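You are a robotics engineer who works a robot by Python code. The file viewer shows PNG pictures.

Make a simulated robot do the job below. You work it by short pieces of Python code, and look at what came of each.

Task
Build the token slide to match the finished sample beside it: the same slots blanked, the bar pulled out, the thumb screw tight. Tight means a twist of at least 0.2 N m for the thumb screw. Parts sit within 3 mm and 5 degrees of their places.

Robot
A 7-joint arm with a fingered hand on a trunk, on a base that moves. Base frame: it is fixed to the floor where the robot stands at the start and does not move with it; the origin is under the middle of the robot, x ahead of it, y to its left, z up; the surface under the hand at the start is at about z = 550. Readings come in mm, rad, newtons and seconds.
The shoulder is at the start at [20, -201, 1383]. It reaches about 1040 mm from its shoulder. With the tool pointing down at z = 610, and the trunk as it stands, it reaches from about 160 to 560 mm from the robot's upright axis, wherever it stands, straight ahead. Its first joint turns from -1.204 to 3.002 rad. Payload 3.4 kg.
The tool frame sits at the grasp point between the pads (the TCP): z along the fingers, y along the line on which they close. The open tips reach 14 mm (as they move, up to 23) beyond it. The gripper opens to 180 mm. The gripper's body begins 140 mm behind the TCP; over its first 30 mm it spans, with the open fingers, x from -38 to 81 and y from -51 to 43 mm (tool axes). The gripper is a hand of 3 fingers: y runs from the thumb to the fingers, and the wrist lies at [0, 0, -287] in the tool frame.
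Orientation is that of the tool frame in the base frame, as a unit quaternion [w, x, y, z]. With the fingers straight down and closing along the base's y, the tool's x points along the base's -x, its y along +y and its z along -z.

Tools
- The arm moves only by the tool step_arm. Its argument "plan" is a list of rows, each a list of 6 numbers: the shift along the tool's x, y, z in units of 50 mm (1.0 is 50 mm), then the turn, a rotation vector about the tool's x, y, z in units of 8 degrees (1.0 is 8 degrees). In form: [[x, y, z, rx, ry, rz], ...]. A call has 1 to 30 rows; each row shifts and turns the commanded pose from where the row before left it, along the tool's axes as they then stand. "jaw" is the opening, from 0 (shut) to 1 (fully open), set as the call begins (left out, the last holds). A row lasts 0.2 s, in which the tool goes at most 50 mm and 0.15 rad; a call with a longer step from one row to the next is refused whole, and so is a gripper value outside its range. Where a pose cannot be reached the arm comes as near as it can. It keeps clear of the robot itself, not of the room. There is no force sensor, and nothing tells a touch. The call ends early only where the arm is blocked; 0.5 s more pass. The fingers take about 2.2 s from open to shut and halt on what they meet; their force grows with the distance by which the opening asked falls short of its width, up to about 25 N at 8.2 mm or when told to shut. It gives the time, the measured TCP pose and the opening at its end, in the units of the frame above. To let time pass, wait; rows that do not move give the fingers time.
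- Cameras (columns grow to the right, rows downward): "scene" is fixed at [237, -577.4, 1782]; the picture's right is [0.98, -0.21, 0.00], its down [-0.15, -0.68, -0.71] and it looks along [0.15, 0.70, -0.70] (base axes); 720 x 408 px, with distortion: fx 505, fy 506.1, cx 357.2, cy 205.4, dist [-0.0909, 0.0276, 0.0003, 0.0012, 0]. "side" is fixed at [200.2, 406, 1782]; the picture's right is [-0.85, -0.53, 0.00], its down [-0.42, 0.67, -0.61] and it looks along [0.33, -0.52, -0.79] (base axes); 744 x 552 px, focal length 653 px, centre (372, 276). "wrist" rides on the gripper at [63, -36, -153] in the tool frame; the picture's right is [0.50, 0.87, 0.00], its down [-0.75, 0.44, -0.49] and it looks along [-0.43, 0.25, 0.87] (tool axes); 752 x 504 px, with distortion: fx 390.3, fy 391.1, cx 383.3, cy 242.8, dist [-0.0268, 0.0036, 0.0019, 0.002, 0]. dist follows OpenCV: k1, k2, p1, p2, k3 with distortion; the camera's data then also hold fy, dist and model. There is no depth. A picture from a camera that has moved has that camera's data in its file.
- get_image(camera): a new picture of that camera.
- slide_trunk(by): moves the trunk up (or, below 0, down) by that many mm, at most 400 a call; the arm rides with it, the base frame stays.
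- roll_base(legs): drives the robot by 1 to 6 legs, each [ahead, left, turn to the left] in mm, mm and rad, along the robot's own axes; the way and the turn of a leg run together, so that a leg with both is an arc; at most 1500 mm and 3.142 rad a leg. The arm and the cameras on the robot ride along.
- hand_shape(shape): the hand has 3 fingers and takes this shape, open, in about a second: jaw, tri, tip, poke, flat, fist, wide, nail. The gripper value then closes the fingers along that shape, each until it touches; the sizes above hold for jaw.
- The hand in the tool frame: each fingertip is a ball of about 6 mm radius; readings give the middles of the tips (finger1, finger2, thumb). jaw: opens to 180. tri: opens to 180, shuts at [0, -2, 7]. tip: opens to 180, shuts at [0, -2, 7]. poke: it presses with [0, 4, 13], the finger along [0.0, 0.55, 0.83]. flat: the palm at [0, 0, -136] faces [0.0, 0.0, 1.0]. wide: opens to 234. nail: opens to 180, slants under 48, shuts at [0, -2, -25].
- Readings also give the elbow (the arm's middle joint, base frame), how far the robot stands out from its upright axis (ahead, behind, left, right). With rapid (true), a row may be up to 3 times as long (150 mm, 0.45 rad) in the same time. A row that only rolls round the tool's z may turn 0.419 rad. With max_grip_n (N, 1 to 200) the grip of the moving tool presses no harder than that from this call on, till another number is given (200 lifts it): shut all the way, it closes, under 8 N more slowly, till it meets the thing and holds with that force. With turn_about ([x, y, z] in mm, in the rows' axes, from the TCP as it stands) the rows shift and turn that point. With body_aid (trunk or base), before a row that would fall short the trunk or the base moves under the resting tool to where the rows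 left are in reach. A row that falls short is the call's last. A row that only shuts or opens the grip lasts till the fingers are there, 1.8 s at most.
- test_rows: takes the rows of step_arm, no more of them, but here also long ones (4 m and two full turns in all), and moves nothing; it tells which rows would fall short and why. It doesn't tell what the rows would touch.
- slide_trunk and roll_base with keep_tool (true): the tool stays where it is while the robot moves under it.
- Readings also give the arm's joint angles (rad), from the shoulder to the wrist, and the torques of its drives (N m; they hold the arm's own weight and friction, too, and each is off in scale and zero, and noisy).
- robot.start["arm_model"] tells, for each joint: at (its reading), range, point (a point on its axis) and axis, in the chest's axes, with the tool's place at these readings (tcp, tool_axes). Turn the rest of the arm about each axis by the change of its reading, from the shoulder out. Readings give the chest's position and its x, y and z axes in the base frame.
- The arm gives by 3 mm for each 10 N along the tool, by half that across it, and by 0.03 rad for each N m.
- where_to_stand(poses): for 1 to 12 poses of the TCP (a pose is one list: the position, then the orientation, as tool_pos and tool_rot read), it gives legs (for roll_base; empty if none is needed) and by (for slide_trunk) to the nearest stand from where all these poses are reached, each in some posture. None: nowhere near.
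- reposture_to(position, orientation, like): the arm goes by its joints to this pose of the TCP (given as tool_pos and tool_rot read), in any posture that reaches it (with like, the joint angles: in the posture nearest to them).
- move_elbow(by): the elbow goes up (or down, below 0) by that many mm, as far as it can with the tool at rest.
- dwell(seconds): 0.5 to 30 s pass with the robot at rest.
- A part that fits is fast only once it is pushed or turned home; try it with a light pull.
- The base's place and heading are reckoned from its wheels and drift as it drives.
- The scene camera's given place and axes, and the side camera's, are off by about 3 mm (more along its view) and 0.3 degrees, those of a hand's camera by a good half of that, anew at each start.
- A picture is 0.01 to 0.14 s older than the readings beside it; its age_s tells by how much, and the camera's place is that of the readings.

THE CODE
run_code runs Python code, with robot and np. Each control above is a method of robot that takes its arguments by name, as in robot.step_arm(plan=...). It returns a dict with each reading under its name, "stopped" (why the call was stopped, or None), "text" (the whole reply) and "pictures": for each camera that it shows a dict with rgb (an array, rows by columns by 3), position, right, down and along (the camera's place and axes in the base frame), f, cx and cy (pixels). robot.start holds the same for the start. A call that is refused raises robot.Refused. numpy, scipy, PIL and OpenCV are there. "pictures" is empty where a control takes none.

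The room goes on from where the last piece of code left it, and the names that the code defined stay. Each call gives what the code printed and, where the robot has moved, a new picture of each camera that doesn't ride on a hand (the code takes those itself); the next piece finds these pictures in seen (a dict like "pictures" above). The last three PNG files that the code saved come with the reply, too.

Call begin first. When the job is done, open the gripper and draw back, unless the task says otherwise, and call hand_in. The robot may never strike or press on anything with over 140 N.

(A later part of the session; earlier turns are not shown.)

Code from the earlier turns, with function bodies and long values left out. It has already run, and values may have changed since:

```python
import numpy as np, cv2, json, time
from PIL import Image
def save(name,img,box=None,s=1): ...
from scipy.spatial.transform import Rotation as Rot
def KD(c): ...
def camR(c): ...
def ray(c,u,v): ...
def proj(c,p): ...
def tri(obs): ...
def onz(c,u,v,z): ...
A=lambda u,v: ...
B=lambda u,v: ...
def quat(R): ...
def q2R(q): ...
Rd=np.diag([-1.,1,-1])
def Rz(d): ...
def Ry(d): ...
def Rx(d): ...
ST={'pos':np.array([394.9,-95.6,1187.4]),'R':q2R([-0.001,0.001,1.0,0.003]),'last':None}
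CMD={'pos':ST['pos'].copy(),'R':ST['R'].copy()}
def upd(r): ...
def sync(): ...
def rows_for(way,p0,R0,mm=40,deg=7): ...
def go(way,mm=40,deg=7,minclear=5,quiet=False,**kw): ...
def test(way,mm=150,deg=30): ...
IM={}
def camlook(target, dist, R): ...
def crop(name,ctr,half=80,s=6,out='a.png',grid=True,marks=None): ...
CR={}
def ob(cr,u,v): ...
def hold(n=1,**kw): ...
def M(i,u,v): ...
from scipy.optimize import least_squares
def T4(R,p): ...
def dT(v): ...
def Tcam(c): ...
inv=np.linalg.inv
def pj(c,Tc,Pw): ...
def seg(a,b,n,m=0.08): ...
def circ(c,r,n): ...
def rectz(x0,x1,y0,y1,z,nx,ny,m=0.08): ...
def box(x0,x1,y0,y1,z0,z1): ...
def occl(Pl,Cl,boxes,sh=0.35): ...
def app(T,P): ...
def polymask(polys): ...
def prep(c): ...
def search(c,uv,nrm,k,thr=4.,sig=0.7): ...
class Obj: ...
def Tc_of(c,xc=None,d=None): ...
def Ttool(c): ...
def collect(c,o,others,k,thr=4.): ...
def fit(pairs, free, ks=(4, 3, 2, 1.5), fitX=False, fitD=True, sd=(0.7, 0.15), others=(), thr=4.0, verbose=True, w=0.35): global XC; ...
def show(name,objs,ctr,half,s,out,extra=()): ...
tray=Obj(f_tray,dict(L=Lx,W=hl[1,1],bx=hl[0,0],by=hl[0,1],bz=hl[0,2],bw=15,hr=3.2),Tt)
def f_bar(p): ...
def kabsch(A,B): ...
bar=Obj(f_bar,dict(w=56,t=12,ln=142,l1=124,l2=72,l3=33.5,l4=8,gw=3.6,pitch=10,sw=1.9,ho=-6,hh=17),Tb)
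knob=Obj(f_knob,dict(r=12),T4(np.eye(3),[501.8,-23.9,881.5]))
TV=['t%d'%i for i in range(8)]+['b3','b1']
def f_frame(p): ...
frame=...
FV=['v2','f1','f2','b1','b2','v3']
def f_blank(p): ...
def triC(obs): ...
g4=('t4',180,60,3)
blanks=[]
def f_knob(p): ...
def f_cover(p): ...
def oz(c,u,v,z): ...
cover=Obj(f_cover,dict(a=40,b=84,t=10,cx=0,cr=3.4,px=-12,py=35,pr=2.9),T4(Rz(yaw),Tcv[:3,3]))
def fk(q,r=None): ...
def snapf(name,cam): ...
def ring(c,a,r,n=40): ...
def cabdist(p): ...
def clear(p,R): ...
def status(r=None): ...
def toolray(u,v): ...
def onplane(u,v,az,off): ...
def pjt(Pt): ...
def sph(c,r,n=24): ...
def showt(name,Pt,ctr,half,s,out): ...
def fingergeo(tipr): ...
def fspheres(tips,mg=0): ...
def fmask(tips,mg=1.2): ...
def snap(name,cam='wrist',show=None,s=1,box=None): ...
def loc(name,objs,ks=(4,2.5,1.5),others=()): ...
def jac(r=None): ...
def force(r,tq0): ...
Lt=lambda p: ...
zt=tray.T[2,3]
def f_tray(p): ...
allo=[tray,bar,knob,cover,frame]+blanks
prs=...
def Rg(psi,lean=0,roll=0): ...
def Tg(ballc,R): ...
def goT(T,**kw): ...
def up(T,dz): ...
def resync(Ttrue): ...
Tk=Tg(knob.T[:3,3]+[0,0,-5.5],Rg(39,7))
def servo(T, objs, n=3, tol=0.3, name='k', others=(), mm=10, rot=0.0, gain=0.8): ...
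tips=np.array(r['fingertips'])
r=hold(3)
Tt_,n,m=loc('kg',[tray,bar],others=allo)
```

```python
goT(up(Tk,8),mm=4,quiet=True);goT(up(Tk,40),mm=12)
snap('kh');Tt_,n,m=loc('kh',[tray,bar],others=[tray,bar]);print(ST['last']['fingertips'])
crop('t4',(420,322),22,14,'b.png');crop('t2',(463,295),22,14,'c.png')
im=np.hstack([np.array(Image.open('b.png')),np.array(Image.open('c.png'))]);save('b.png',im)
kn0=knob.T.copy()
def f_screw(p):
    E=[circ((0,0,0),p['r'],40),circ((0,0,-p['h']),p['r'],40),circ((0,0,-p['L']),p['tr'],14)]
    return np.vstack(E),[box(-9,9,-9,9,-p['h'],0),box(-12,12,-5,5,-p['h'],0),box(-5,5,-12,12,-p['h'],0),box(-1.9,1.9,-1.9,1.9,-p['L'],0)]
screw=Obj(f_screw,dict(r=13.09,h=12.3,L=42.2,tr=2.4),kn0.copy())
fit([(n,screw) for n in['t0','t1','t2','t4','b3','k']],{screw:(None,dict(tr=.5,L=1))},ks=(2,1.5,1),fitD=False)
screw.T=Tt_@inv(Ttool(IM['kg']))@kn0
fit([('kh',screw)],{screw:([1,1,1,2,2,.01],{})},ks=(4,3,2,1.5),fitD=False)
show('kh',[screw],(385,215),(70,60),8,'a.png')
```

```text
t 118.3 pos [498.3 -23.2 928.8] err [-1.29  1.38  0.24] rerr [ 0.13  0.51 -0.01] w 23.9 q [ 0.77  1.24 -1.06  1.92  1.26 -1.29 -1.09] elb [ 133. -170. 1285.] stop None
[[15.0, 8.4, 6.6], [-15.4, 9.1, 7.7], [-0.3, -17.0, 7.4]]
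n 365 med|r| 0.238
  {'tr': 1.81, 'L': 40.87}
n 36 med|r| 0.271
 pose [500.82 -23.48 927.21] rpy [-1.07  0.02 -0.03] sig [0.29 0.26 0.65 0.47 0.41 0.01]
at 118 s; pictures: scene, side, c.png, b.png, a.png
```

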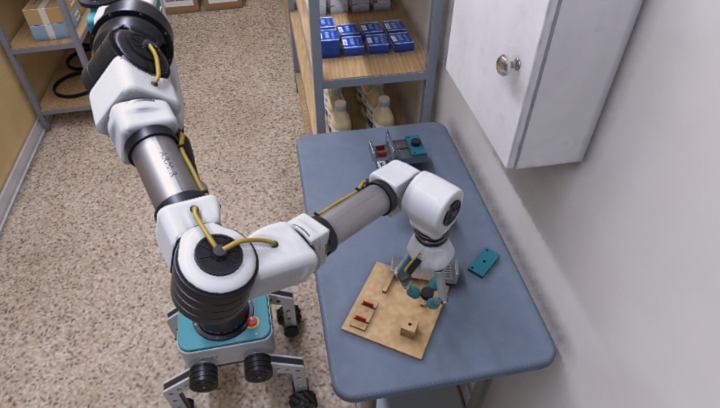

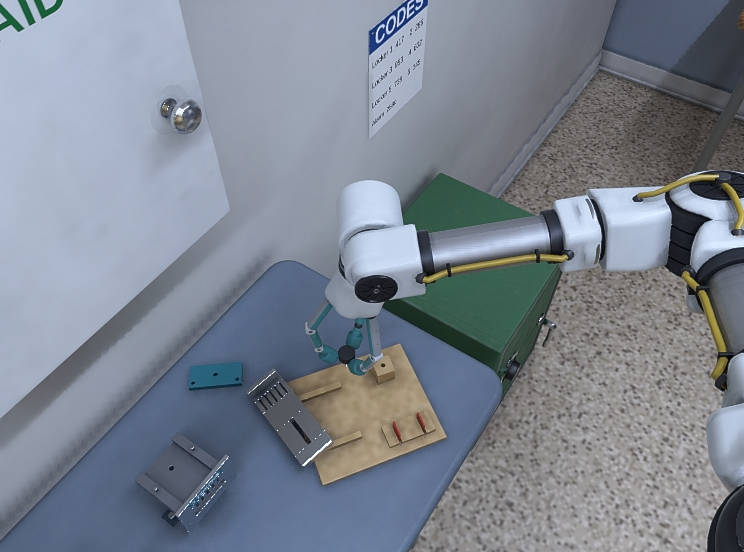

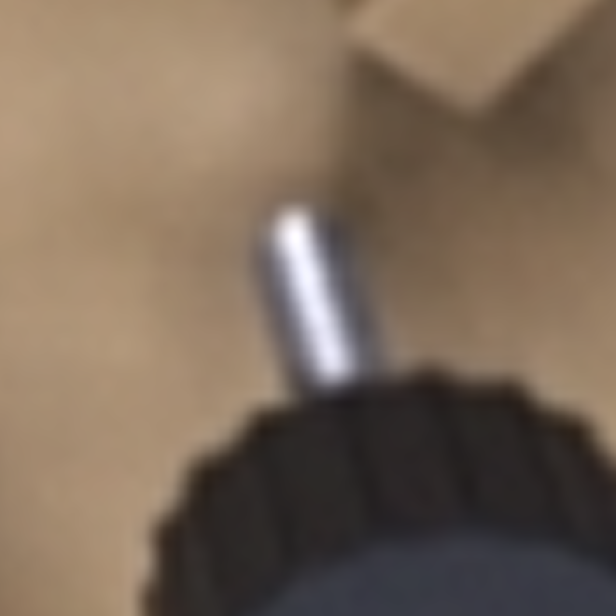

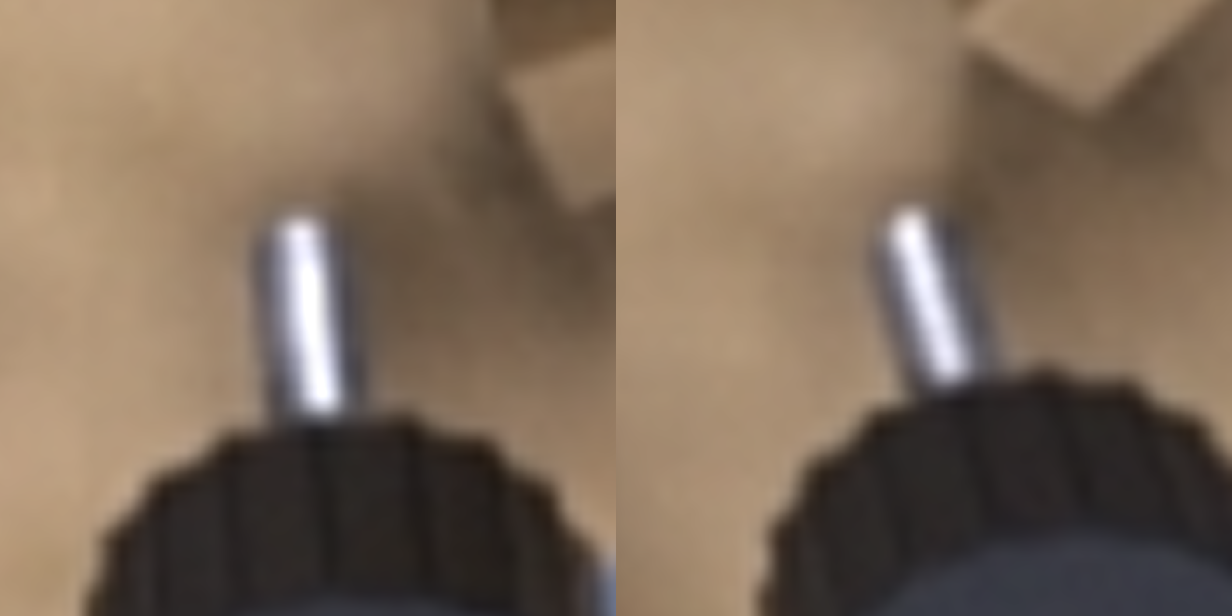

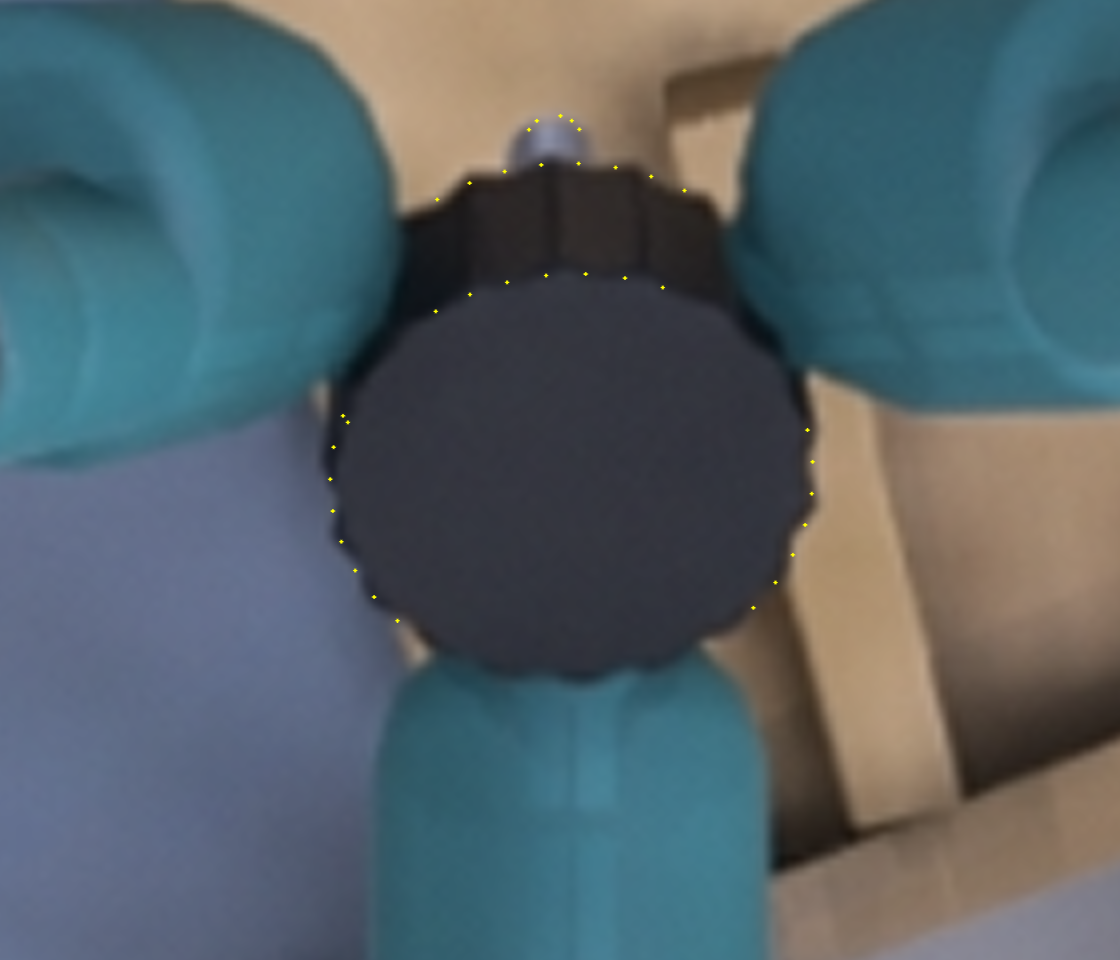

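```python
Hs=inv(Ttool(IM['kh']))@screw.T
print('in hand',Hs[:3,3])
hole=app(tray.T,np.array([[tray.par['bx'],tray.par['by'],tray.par['bz']]]))[0];print(hole)
Ts=T4(np.eye(3),hole+[0,0,42.2])@inv(Hs)   # tool pose with the tip at the hole mouth
goT(up(Ts,9),mm=15)
snap('k');T0_=loc('k',[tray,bar]+blanks)[0];print(T0_[:3,3]-CMD['pos'])
p0=CMD['pos'].copy();Rc=CMD['R'].copy()
for d in [(0,0,0),(.5,0,0),(1,0,0),(1.5,0,0),(1,0,0),(.5,0,0),(0,0,0),(0,.5,0),(0,1,0),(0,1.5,0),(0,1,0),(0,.5,0),(0,0,0),(0,0,-1),(0,0,-2),(0,0,-3),(0,0,3),(0,0,-3),(0,0,3),(0,0,-3)]:
    r=go((p0+d,Rc),quiet=True);snap('k');T_,n,m=loc('k',[tray,bar]+blanks)
    print(d,r['t'],T_[:3,3]-T0_[:3,3]-d,np.degrees(Rot.from_matrix(T_[:3,:3]@Rc.T).as_rotvec()),np.array(r['chest position']),n)
```

```text
in hand [-0.91  1.25  0.94]
[456.76 -59.49 875.82]
t 119.7 pos [456.9 -58.8 926.9] err [ 0.92  2.14 -0.85] rerr [ 0.18  0.27 -0.04] w 23.9 q [ 0.7   1.38 -1.05  1.97  1.33 -1.19 -1.16] elb [  94. -188. 1318.] stop None
[ 1.51 -0.28 -0.79]
(0, 0, 0) 120.0 [-0.2   0.06 -0.  ] [ 0.06  0.32 -0.  ] [  -0.1  377.6 1382. ] 338
(0.5, 0, 0) 120.3 [-0.43  0.08 -0.11] [0.05 0.34 0.01] [   0.2  377.6 1382. ] 340
(1, 0, 0) 120.6 [-0.96  0.11 -0.  ] [0.05 0.33 0.01] [   0.2  377.7 1382. ] 338
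(1.5, 0, 0) 120.9 [-1.36  0.11 -0.05] [0.06 0.34 0.01] [   0.2  377.7 1382. ] 339
(1, 0, 0) 121.4 [-0.63  0.12  0.5 ] [ 0.03  0.31 -0.01] [   0.2  377.7 1382. ] 339
(0.5, 0, 0) 122.1 [-0.87 -0.62  0.85] [0.14 0.34 0.02] [   0.2  377.7 1382. ] 344
(0, 0, 0) 122.4 [-0.94 -0.31  0.58] [0.05 0.35 0.03] [   0.1  377.7 1382. ] 342
(0, 0.5, 0) 122.7 [-1.06 -0.83  0.48] [0.04 0.36 0.04] [   0.2  377.7 1382. ] 338
(0, 1, 0) 123.3 [-0.83 -0.88  0.24] [0.08 0.35 0.01] [   0.2  377.7 1382. ] 342
(0, 1.5, 0) 123.5 [-0.67 -0.98 -0.05] [0.03 0.35 0.01] [   0.2  377.7 1382. ] 336
(0, 1, 0) 123.8 [-0.64 -0.41 -0.06] [0.07 0.36 0.01] [   0.2  377.7 1382. ] 337
(0, 0.5, 0) 124.4 [-0.45 -0.57  0.68] [0.08 0.34 0.02] [   0.2  377.7 1382. ] 342
(0, 0, 0) 124.7 [-0.34 -0.37  0.8 ] [0.09 0.33 0.01] [   0.2  377.7 1382. ] 342
(0, 0, -1) 125.2 [-0.77 -0.33  0.62] [0.08 0.38 0.03] [   0.2  377.7 1382. ] 343
(0, 0, -2) 125.6 [-0.98 -0.17  1.31] [0.08 0.36 0.03] [   0.2  377.7 1382. ] 338
(0, 0, -3) 126.3 [-1.51 -0.34  1.28] [0.11 0.36 0.03] [   0.1  377.7 1382. ] 332
(0, 0, 3) 127.0 [-1.3  -0.7   0.24] [0.03 0.33 0.  ] [   0.   377.8 1382. ] 343
(0, 0, -3) 127.6 [-1.73 -0.49  0.98] [0.15 0.38 0.03] [   0.3  377.6 1382. ] 330
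(0, 0, 3) 128.2 [-1.38 -0.48 -0.13] [0.07 0.36 0.01] [   0.1  377.8 1382. ] 344
(0, 0, -3) 128.8 [-1.05 -0.45  0.87] [0.14 0.4  0.05] [   0.3  377.6 1382. ] 331
at 129 s; pictures: scene, side
```

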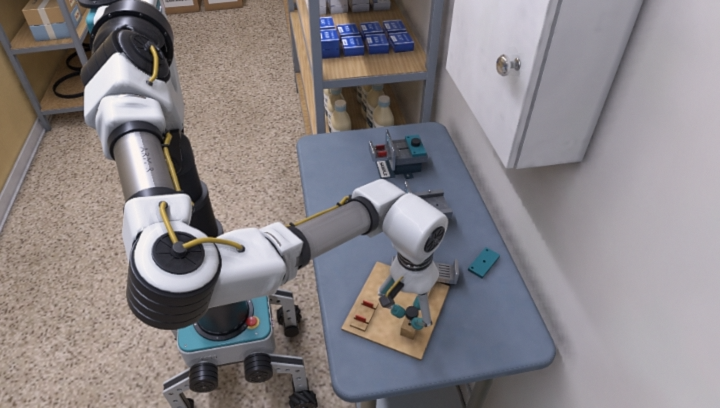

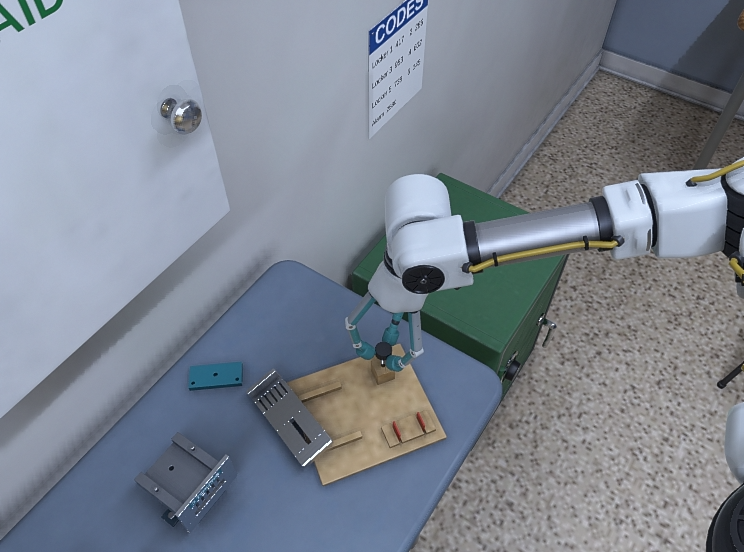

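```python
for d in [(0,0,0),(1,0,0),(2,0,0),(1,0,0),(0,0,0),(0,1,0),(0,2,0),(0,1,0),(0,0,0),(0,0,-1.5),(0,0,-3),(0,0,3),(0,0,-3)]:
    r=go((p0+d,Rc),quiet=True);out=[]
    for k in range(3):
        snap('k');T_,n,m=loc('k',[tray,bar]+blanks,ks=(3,1.5));out.append(T_[:3,3]-T0_[:3,3]-d)
        if k<2: r=hold(5)
    print(d,r['t'],*out)
```

```text
(0, 0, 0) 131.5 [-0.8  -0.46 -0.17] [-0.84 -0.49  0.15] [-0.84 -0.46  0.13]
(1, 0, 0) 134.3 [-0.96 -0.64  0.5 ] [-0.61 -0.61  0.59] [-0.63 -0.63  0.62]
(2, 0, 0) 136.9 [-1.63 -0.63  0.62] [-1.33 -0.59  0.08] [-1.34 -0.64  0.1 ]
(1, 0, 0) 139.6 [-0.61 -0.49  0.35] [-1.07 -0.42  0.6 ] [-1.05 -0.38  0.58]
(0, 0, 0) 142.3 [-0.18 -0.25  0.41] [-0.71 -0.2   0.1 ] [-0.67 -0.17  0.09]
(0, 1, 0) 145.1 [-1.31 -0.64  0.69] [-1.17  0.1   0.63] [-1.19  0.08  0.64]
(0, 2, 0) 147.6 [-1.2  -0.91  0.63] [-1.19 -0.91  0.63] [-1.19 -0.91  0.63]
(0, 1, 0) 150.1 [-1.18  0.09  0.62] [-1.2   0.09  0.63] [-1.18  0.08  0.63]
(0, 0, 0) 152.7 [-1.25  0.67  0.82] [-1.17  0.11  1.16] [-1.18  0.13  1.16]
(0, 0, -1.5) 155.4 [-0.93  0.22  1.54] [-0.89  0.21  1.15] [-0.88  0.17  1.17]
(0, 0, -3) 158.4 [-1.77 -0.51  0.05] [-1.42 -0.39  0.59] [-1.13 -0.38  0.04]
(0, 0, 3) 161.2 [-1.61 -0.29 -0.15] [-1.73 -0.09  0.43] [-1.72 -0.18  0.47]
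(0, 0, -3) 164.2 [-1.3  -0.1   0.05] [-1.24 -0.07 -0.18] [-1.24 -0.11 -0.15]
at 164 s; pictures: scene, side
```

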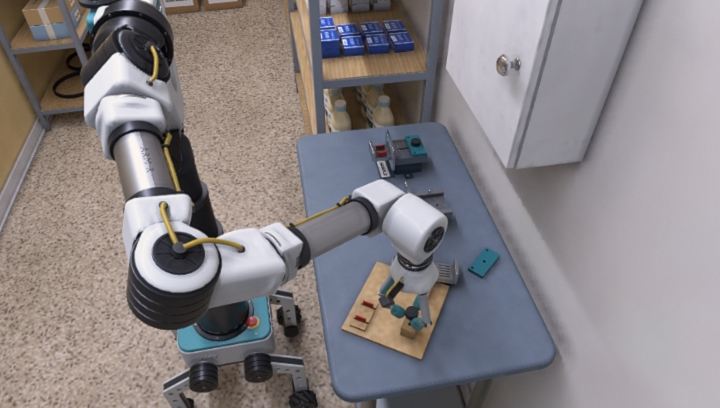

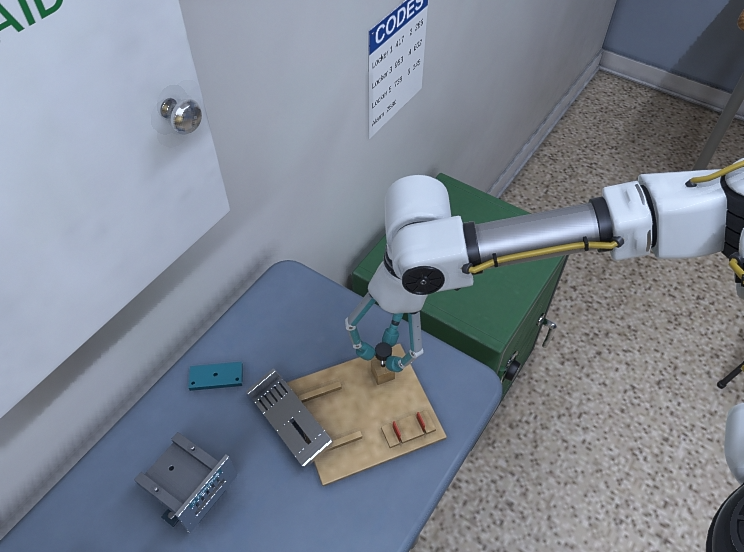

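```python
OFF=T0_[:3,3]-p0+np.array([-1.2,-0.25,0.4]);ROFF=np.radians([0.08,0.35,0.02])
def goT(T,**kw): return go((T[:3,3]-OFF,Rot.from_rotvec(-ROFF).as_matrix()@T[:3,:3]),**kw)
def meas(objs,name='k',others=(),g=0.5,ks=(4,2.5,1.5)):
    global OFF,ROFF
    snap(name);T_,n,m=loc(name,objs,others=others,ks=ks)
    if g and n>40:
        OFF=OFF+g*(T_[:3,3]-CMD['pos']-OFF);ROFF=ROFF+g*0.7*(Rot.from_matrix(T_[:3,:3]@CMD['R'].T).as_rotvec()-ROFF)
    ST['n']=(n,round(m,2));return T_
def rerr(A,B): return np.degrees(Rot.from_matrix(A[:3,:3]@B[:3,:3].T).as_rotvec())
def servo(T,objs,n=5,tol=0.3,tolz=0.6,others=(),mm=10,name='k',pt=(0,0,0)):
    pt=np.array([pt],float)
    for i in range(n):
        goT(T,mm=mm,quiet=True);hold(3)
        T_=meas(objs,name,others,g=0.8 if i==0 else 0.5);e=(app(T_,pt)-app(T,pt))[0]
        print('  servo',e,rerr(T_,T),ST['n'])
        if np.linalg.norm(e)>6: raise Exception('large servo error')
        if np.linalg.norm(e[:2])<tol and abs(e[2])<tolz: break
    return T_
def tq(): return np.array(ST['last']['joint torques'])
FID=[tray,bar]+blanks
tipH=app(Hs,np.array([[0,0,-42.2]]))[0]
T_=servo(up(Ts,2.5),FID,pt=tipH)
screw.T=T_@Hs;show('k',[tray,screw],(385,205),(70,60),8,'a.png')
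tq0=tq()
for dz in [1,-0.5,-2,-3.5]:
    r=goT(up(Ts,dz),quiet=True);T_=meas(FID,g=0);f=force(r,tq0)
    print(dz,app(T_,tipH[None])[0]-hole,'F',f,np.array(r['fingertips']).ravel())
    if f[2]>3: break
screw.T=T_@Hs;show('k',[tray,screw],(385,205),(70,60),8,'b.png')
```

```text
servo [-0.65  0.11 -0.36] [ 0.06 -0.06  0.03] (336, np.float64(0.15))
  servo [ 0.49 -0.05 -0.17] [ 0.01 -0.09  0.02] (330, np.float64(0.15))
  servo [ 0.44 -0.05 -0.21] [ 0.01 -0.09  0.02] (331, np.float64(0.15))
  servo [ 0.44 -0.03 -0.22] [ 0.01 -0.09  0.02] (332, np.float64(0.15))
  servo [-0.32  0.16  0.22] [ 0.04 -0.09  0.01] (334, np.float64(0.14))
1 [-0.06  0.18  1.86] F [-1.04  0.02  1.95] [ 14.9   7.8   7.2 -14.9   8.    7.1  -0.5 -17.5   6.7]
-0.5 [0.25 0.21 0.25] F [-0.84  0.05  1.74] [ 14.9   7.8   7.2 -14.9   8.    7.1  -0.5 -17.5   6.7]
-2 [ 0.23  0.17 -0.34] F [-1.05 -0.05  1.86] [ 14.9   7.8   7.2 -14.9   8.    7.1  -0.5 -17.5   6.7]
-3.5 [-0.33  0.34 -2.33] F [-0.91 -0.12  1.74] [ 14.9   7.8   7.2 -14.9   8.    7.1  -0.5 -17.5   6.7]
at 173 s; pictures: scene, side, a.png, b.png
```

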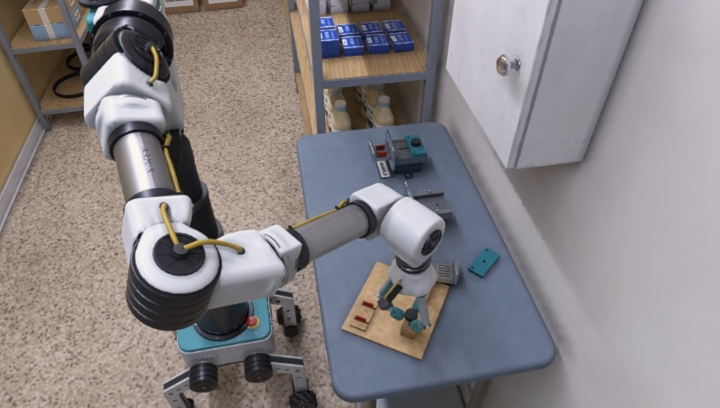

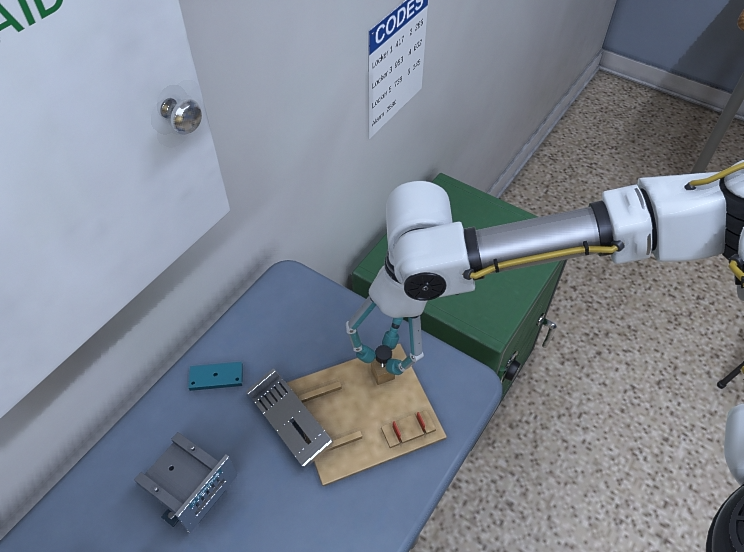

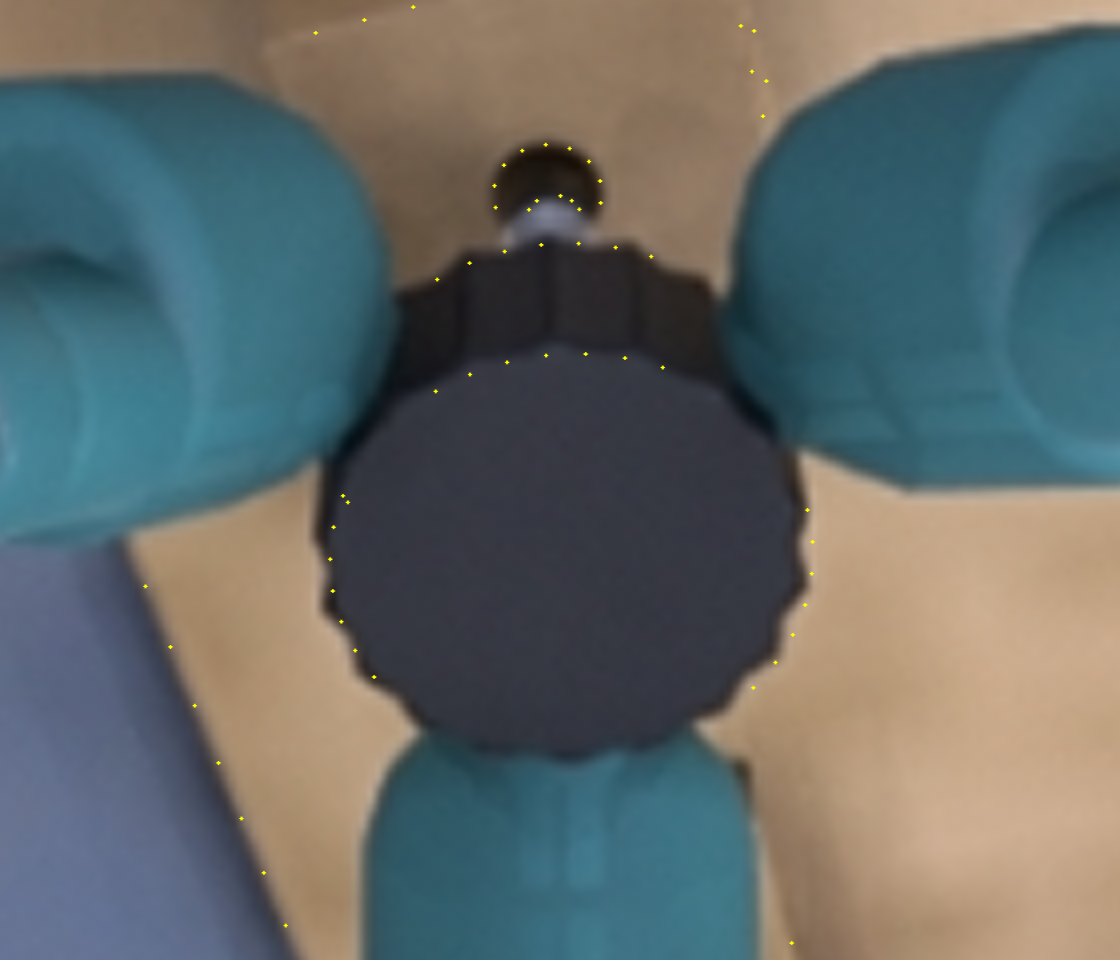

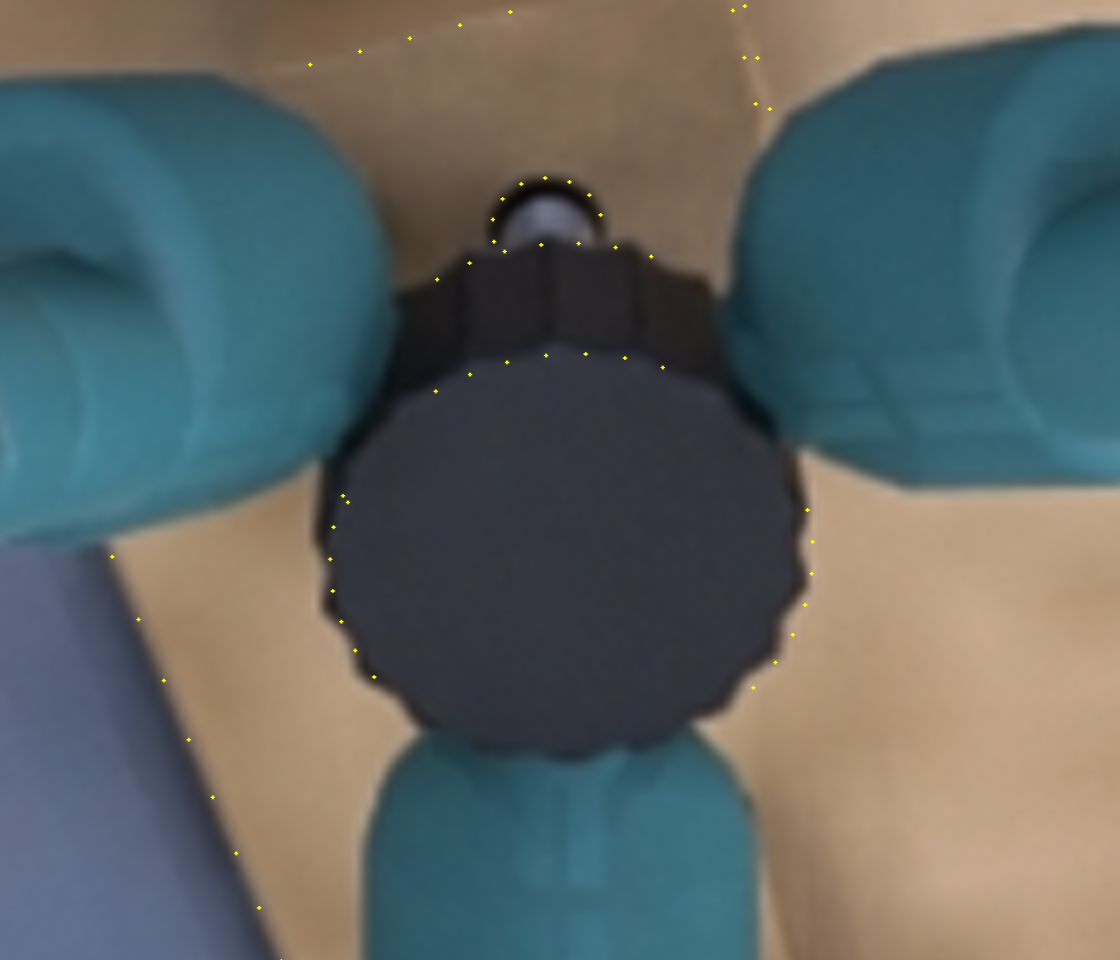

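```python
tq0=tq()
for dz in [-7,-11,-15,-19,-22,-24,-26,-27.5]:
    r=goT(up(Ts,dz),quiet=True);T_=meas(FID,g=0.3);f=force(r,tq0)
    print(dz,app(T_,tipH[None])[0]-hole,'F',f)
    if f[2]>2.5: break
if dz<-15:
    r=hold(2,jaw=0.2);r=hold(1,jaw=0.28);print(r['gripper_width'])
    goT(up(Ts,10),mm=10,quiet=True)
    T_=meas(FID);knob.T=T4(np.eye(3),hole+[0,0,12.3])
    fit([('k',knob)],{knob:([1,1,1,.5,.5,.01],{})},ks=(4,3,2,1.5),fitD=False)
show('k',[tray,knob],(385,185),(130,100),4,'a.png')
```

```text
-7 [ 0.09  0.32 -6.33] F [ 1.99 -0.36 -2.39]
-11 [ -0.22   0.54 -10.08] F [-0.02 -0.18 -0.14]
-15 [  0.14   0.38 -14.69] F [ 0.28 -0.11 -0.51]
-19 [  0.3    0.25 -18.99] F [ 0.23 -0.11 -0.56]
-22 [  0.61  -0.04 -21.94] F [ 0.06  0.17 -1.46]
-24 [ -0.01  -0.05 -23.16] F [-0.33 -0.15  0.33]
-26 [ -0.36   0.15 -25.51] F [ 1.92 -0.43 -1.35]
-27.5 [ -0.52   0.09 -25.82] F [-0.83 -0.37  3.32]
50.0
n 44 med|r| 0.452
 pose [456.93 -58.32 888.75] rpy [-0.13  0.2  -0.  ] sig [0.27 0.26 0.68 0.46 0.46 0.01]
at 181 s; pictures: scene, side, a.png
```

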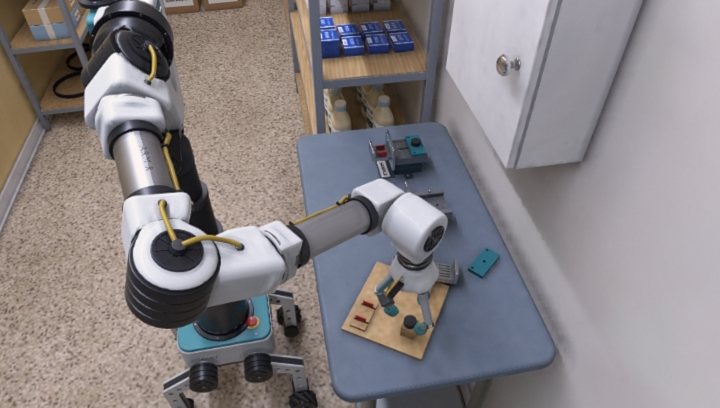

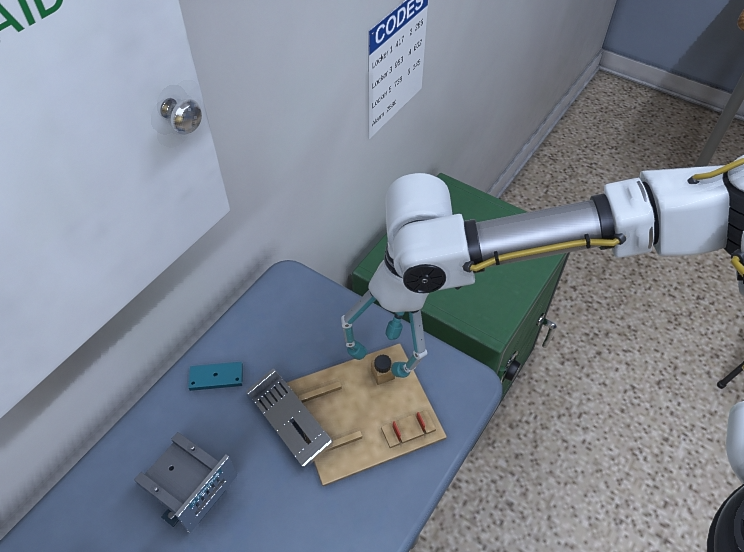

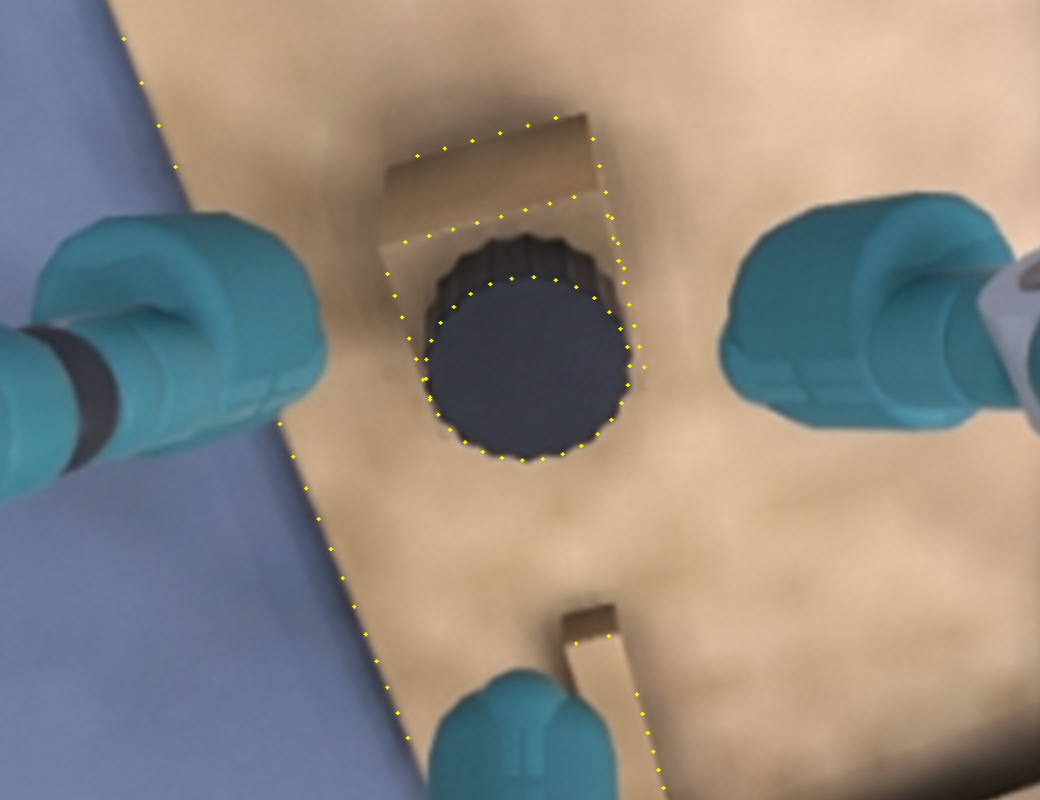

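```python
GB=Tg([62,11.3,-4.7],Rd)     # tool in bar frame
Tb=bar.T@GB
goT(up(Ts,50),mm=20,quiet=True)
way=[((480,20,970),Rz(-60)@Rd),((500,70,960),Rz(-130)@Rd),((505,70,950),Rz(-200)@Rd)]
Th=up(Tb,[-15,0,35]);print(Tb[:3,3],clear(Th[:3,3],Th[:3,:3]),clear(Tb[:3,3],Tb[:3,:3]))
test(way+[(Th[:3,3],Th[:3,:3]),(Tb[:3,3],Tb[:3,:3])])
go(way,jaw=0.54,max_grip_n=200,deg=8)
goT(Th,mm=20,deg=4)
T_=meas([tray,bar,frame],others=allo,g=0.8);print(T_[:3,3]-Th[:3,3],rerr(T_,Th),ST['n'])
show('k',[tray,bar],(385,230),(260,190),2.5,'a.png')
```

```text
[536.7   74.92 866.74] 19.712481443919586 24.0709855612659
11 clear 19.7 every row is in reach
fingertips at the last pose, as now bent (base frame): [[555.0, 51.0, 861.0], [505.0, 70.0, 867.0], [545.0, 104.0, 853.0]]
t 188.3 pos [505.8  70.8 950.2] err [0.8 0.8 0.2] rerr [0.64 0.35 0.08] w 97.2 q [ 0.72  0.96 -0.87  1.96  1.14 -1.68  2.73] elb [ 193. -118. 1214.] stop None
t 189.7 pos [521.1  76.1 903.3] err [-0.51  0.67  1.18] rerr [ 0.61 -0.02  0.18] w 97.2 q [ 0.82  0.74 -1.05  1.71  1.   -1.86  2.72] elb [ 249.  -55. 1186.] stop None
[1.15 2.28 1.18] [ 0.48 -0.12  0.12] (291, np.float64(0.18))
at 190 s; pictures: scene, side, a.png
```

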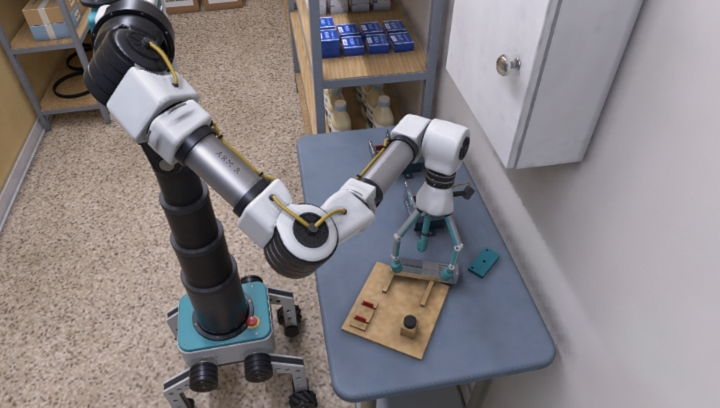

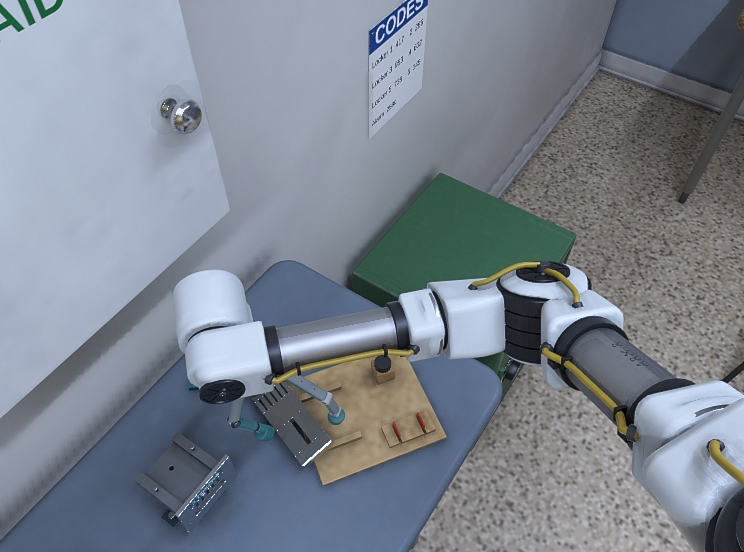

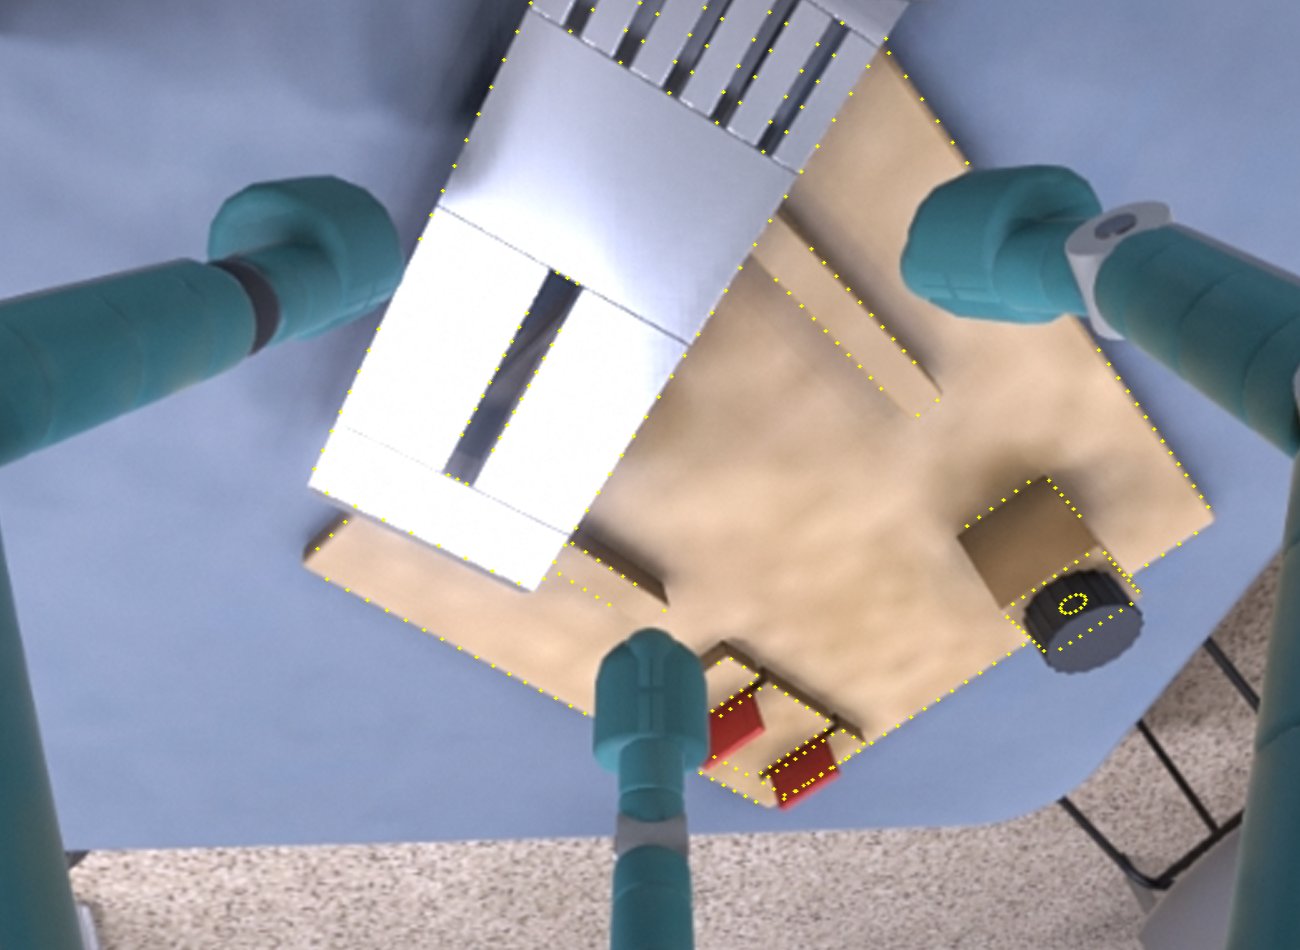

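```python
def back(T,d): return T@T4(np.eye(3),[0,0,-d])
goT(back(Tb,20),mm=10,quiet=True)
servo(back(Tb,14),[tray,bar],others=allo,n=2,tol=.5)
tq0=tq();r=goT(back(Tb,6),mm=5,quiet=True);print(force(r,tq0))
T_=servo(Tb,[tray,bar],others=allo,n=3,tol=.5,mm=4);print(force(ST['last'],tq0))
r=hold(3,jaw=0.0,max_grip_n=7);print(r['gripper_width'],r['fingertips'],force(r,tq0))
r=hold(4,max_grip_n=22);print(r['gripper_width'],r['fingertips'],force(r,tq0))
T_=meas([tray],g=0,others=allo);fit([('k',bar)],{bar:([1,1,1,1,1,1],{})},ks=(4,3,2,1.5),fitD=False)
print('tool in bar',(inv(bar.T)@T_)[:3,3],rerr(inv(bar.T)@T_,GB))
show('k',[tray,bar],(385,230),(260,190),2.5,'a.png')
```

```text
servo [-0.27  1.4  -0.29] [ 0.07 -0.02  0.17] (303, np.float64(0.19))
  servo [-0.23 -0.04 -1.08] [ 0.12  0.08 -0.33] (295, np.float64(0.2))
[-0.73 -0.2   1.46]
  servo [0.36 0.05 1.13] [ 0.22 -0.17 -0.54] (244, np.float64(0.37))
  servo [0.84 0.98 1.09] [ 0.05 -0.03  0.24] (287, np.float64(0.24))
  servo [0.51 0.25 0.54] [ 0.15 -0.09  0.2 ] (289, np.float64(0.24))
[0.45 0.07 5.21]
71.3 [[30.1, 20.1, 6.6], [-34.4, 21.1, 5.8], [-0.2, -45.0, 7.4]] [ 0.12 -0.65  1.14]
62.6 [[15.2, 15.4, 4.5], [-18.7, 14.6, 4.7], [0.5, -46.8, 5.8]] [ 0.17 -1.06 -0.67]
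n 41 med|r| 0.287
 pose [598.37  62.62 858.01] rpy [ 15.4   -5.25 159.18] sig [0.24 0.13 0.67 0.77 0.31 0.11]
tool in bar [63.39 10.8  -0.44] [-0.42  0.98  0.16]
at 201 s; pictures: scene, side, a.png
```

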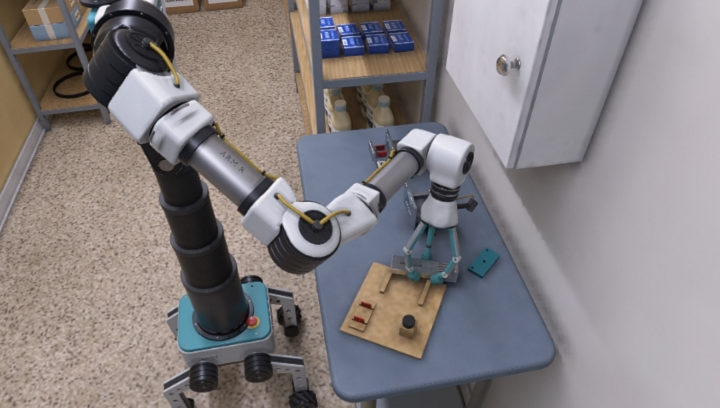

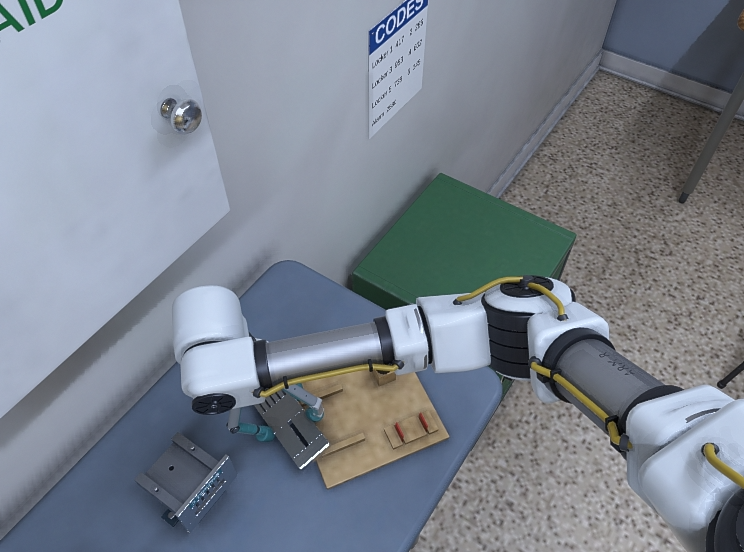

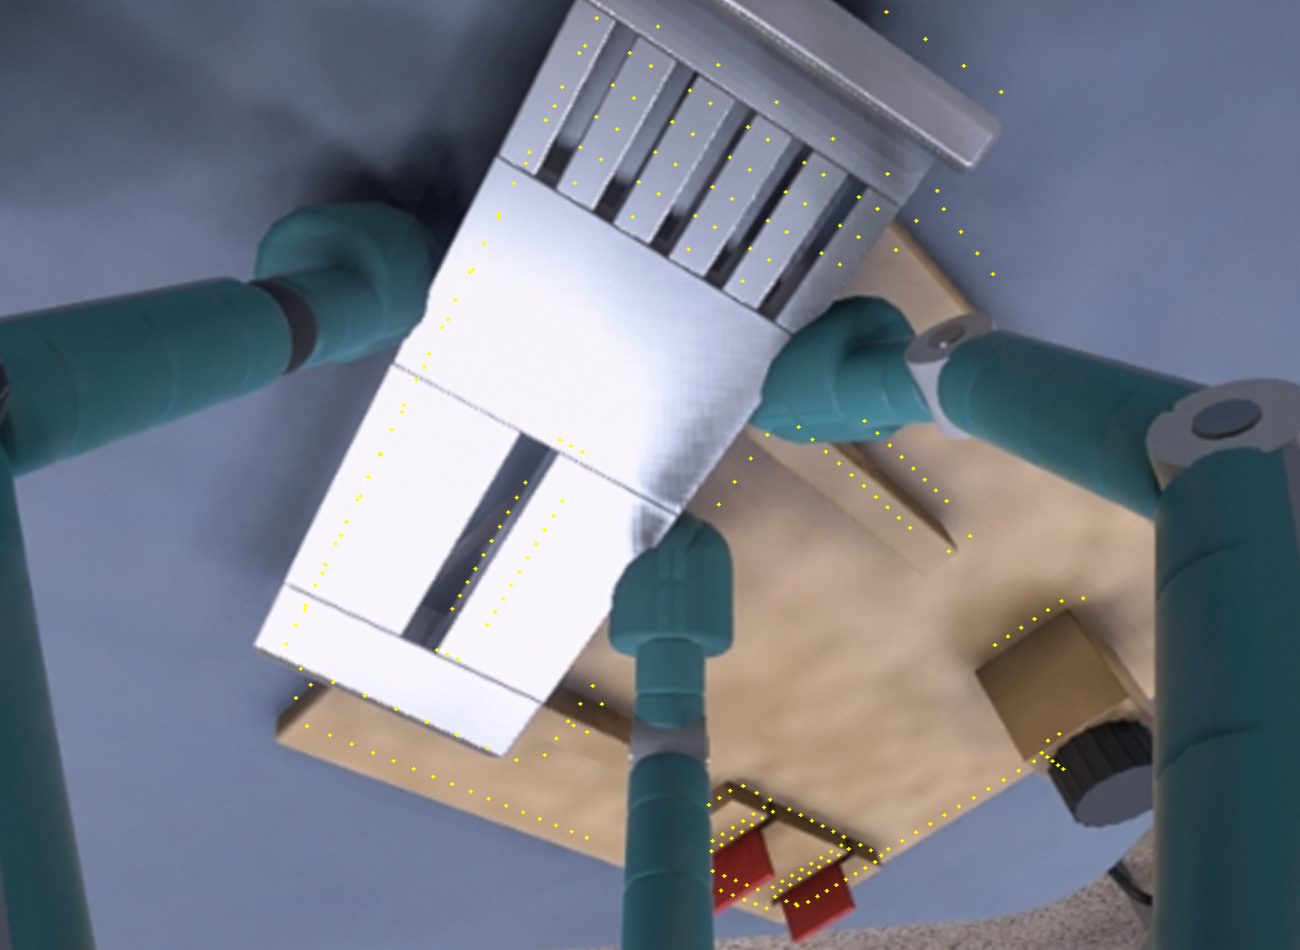

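```python
ck=CR['a.png'];IM['bg']=IM['k'];c=IM['bg'];c['d']=np.zeros(6);ck=('bg',)+ck[1:]
def pnp(cr,pairs_,T0):
    c=IM[cr[0]];Tc=Tc_of(c);Pl=np.array([p for p,_ in pairs_],float);uv=np.array([ob(cr,*q)[1:] for _,q in pairs_])
    s=least_squares(lambda x:np.r_[(pj(c,Tc,app(T0@dT(x),Pl))-uv).ravel(),x*0.01],np.zeros(6));print('pnp res',np.abs(s.fun[:-6]).max().round(2));return T0@dT(s.x)
bar.T=pnp(ck,[((141,-28,0),(254,645)),((141,28,0),(503,757)),((123.4,-28,0),(287,584)),((123.4,28,0),(543,702)),((71.9,-28,0),(394,363)),((71.9,28,0),(680,515)),((32.9,-28,0),(498,157)),((32.9,28,0),(793,333))],bar.T)
fit([('bg',bar)],{bar:([1,1,1,1,1,1],{})},ks=(3,2,1.5),fitD=False)
Hb=inv(Ttool(c))@bar.T
print('tips in bar',app(inv(Hb),np.array(c['tips'])),rerr(inv(Hb),GB))
r=hold(5);print(r['gripper_width'],r['fingertips'])
snap('x1','scene');crop('x1',ST['pos'],45,12,'b.png')
show('bg',[bar],(385,190),(200,150),3.5,'a.png')
```

```text
pnp res 2.23
n 110 med|r| 0.318
 pose [596.    65.4  856.99] rpy [ 16.54  -3.93 158.38] sig [0.17 0.09 0.51 0.56 0.22 0.06]
tips in bar [[ 44.35  30.12  -3.78]
 [ 78.26  30.12  -3.94]
 [ 60.53 -31.73  -3.43]] [-1.51 -0.04  1.37]
62.9 [[15.2, 15.4, 4.5], [-18.5, 14.4, 4.1], [0.5, -46.8, 5.8]]
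at 203 s; pictures: scene, side, b.png, a.png
```

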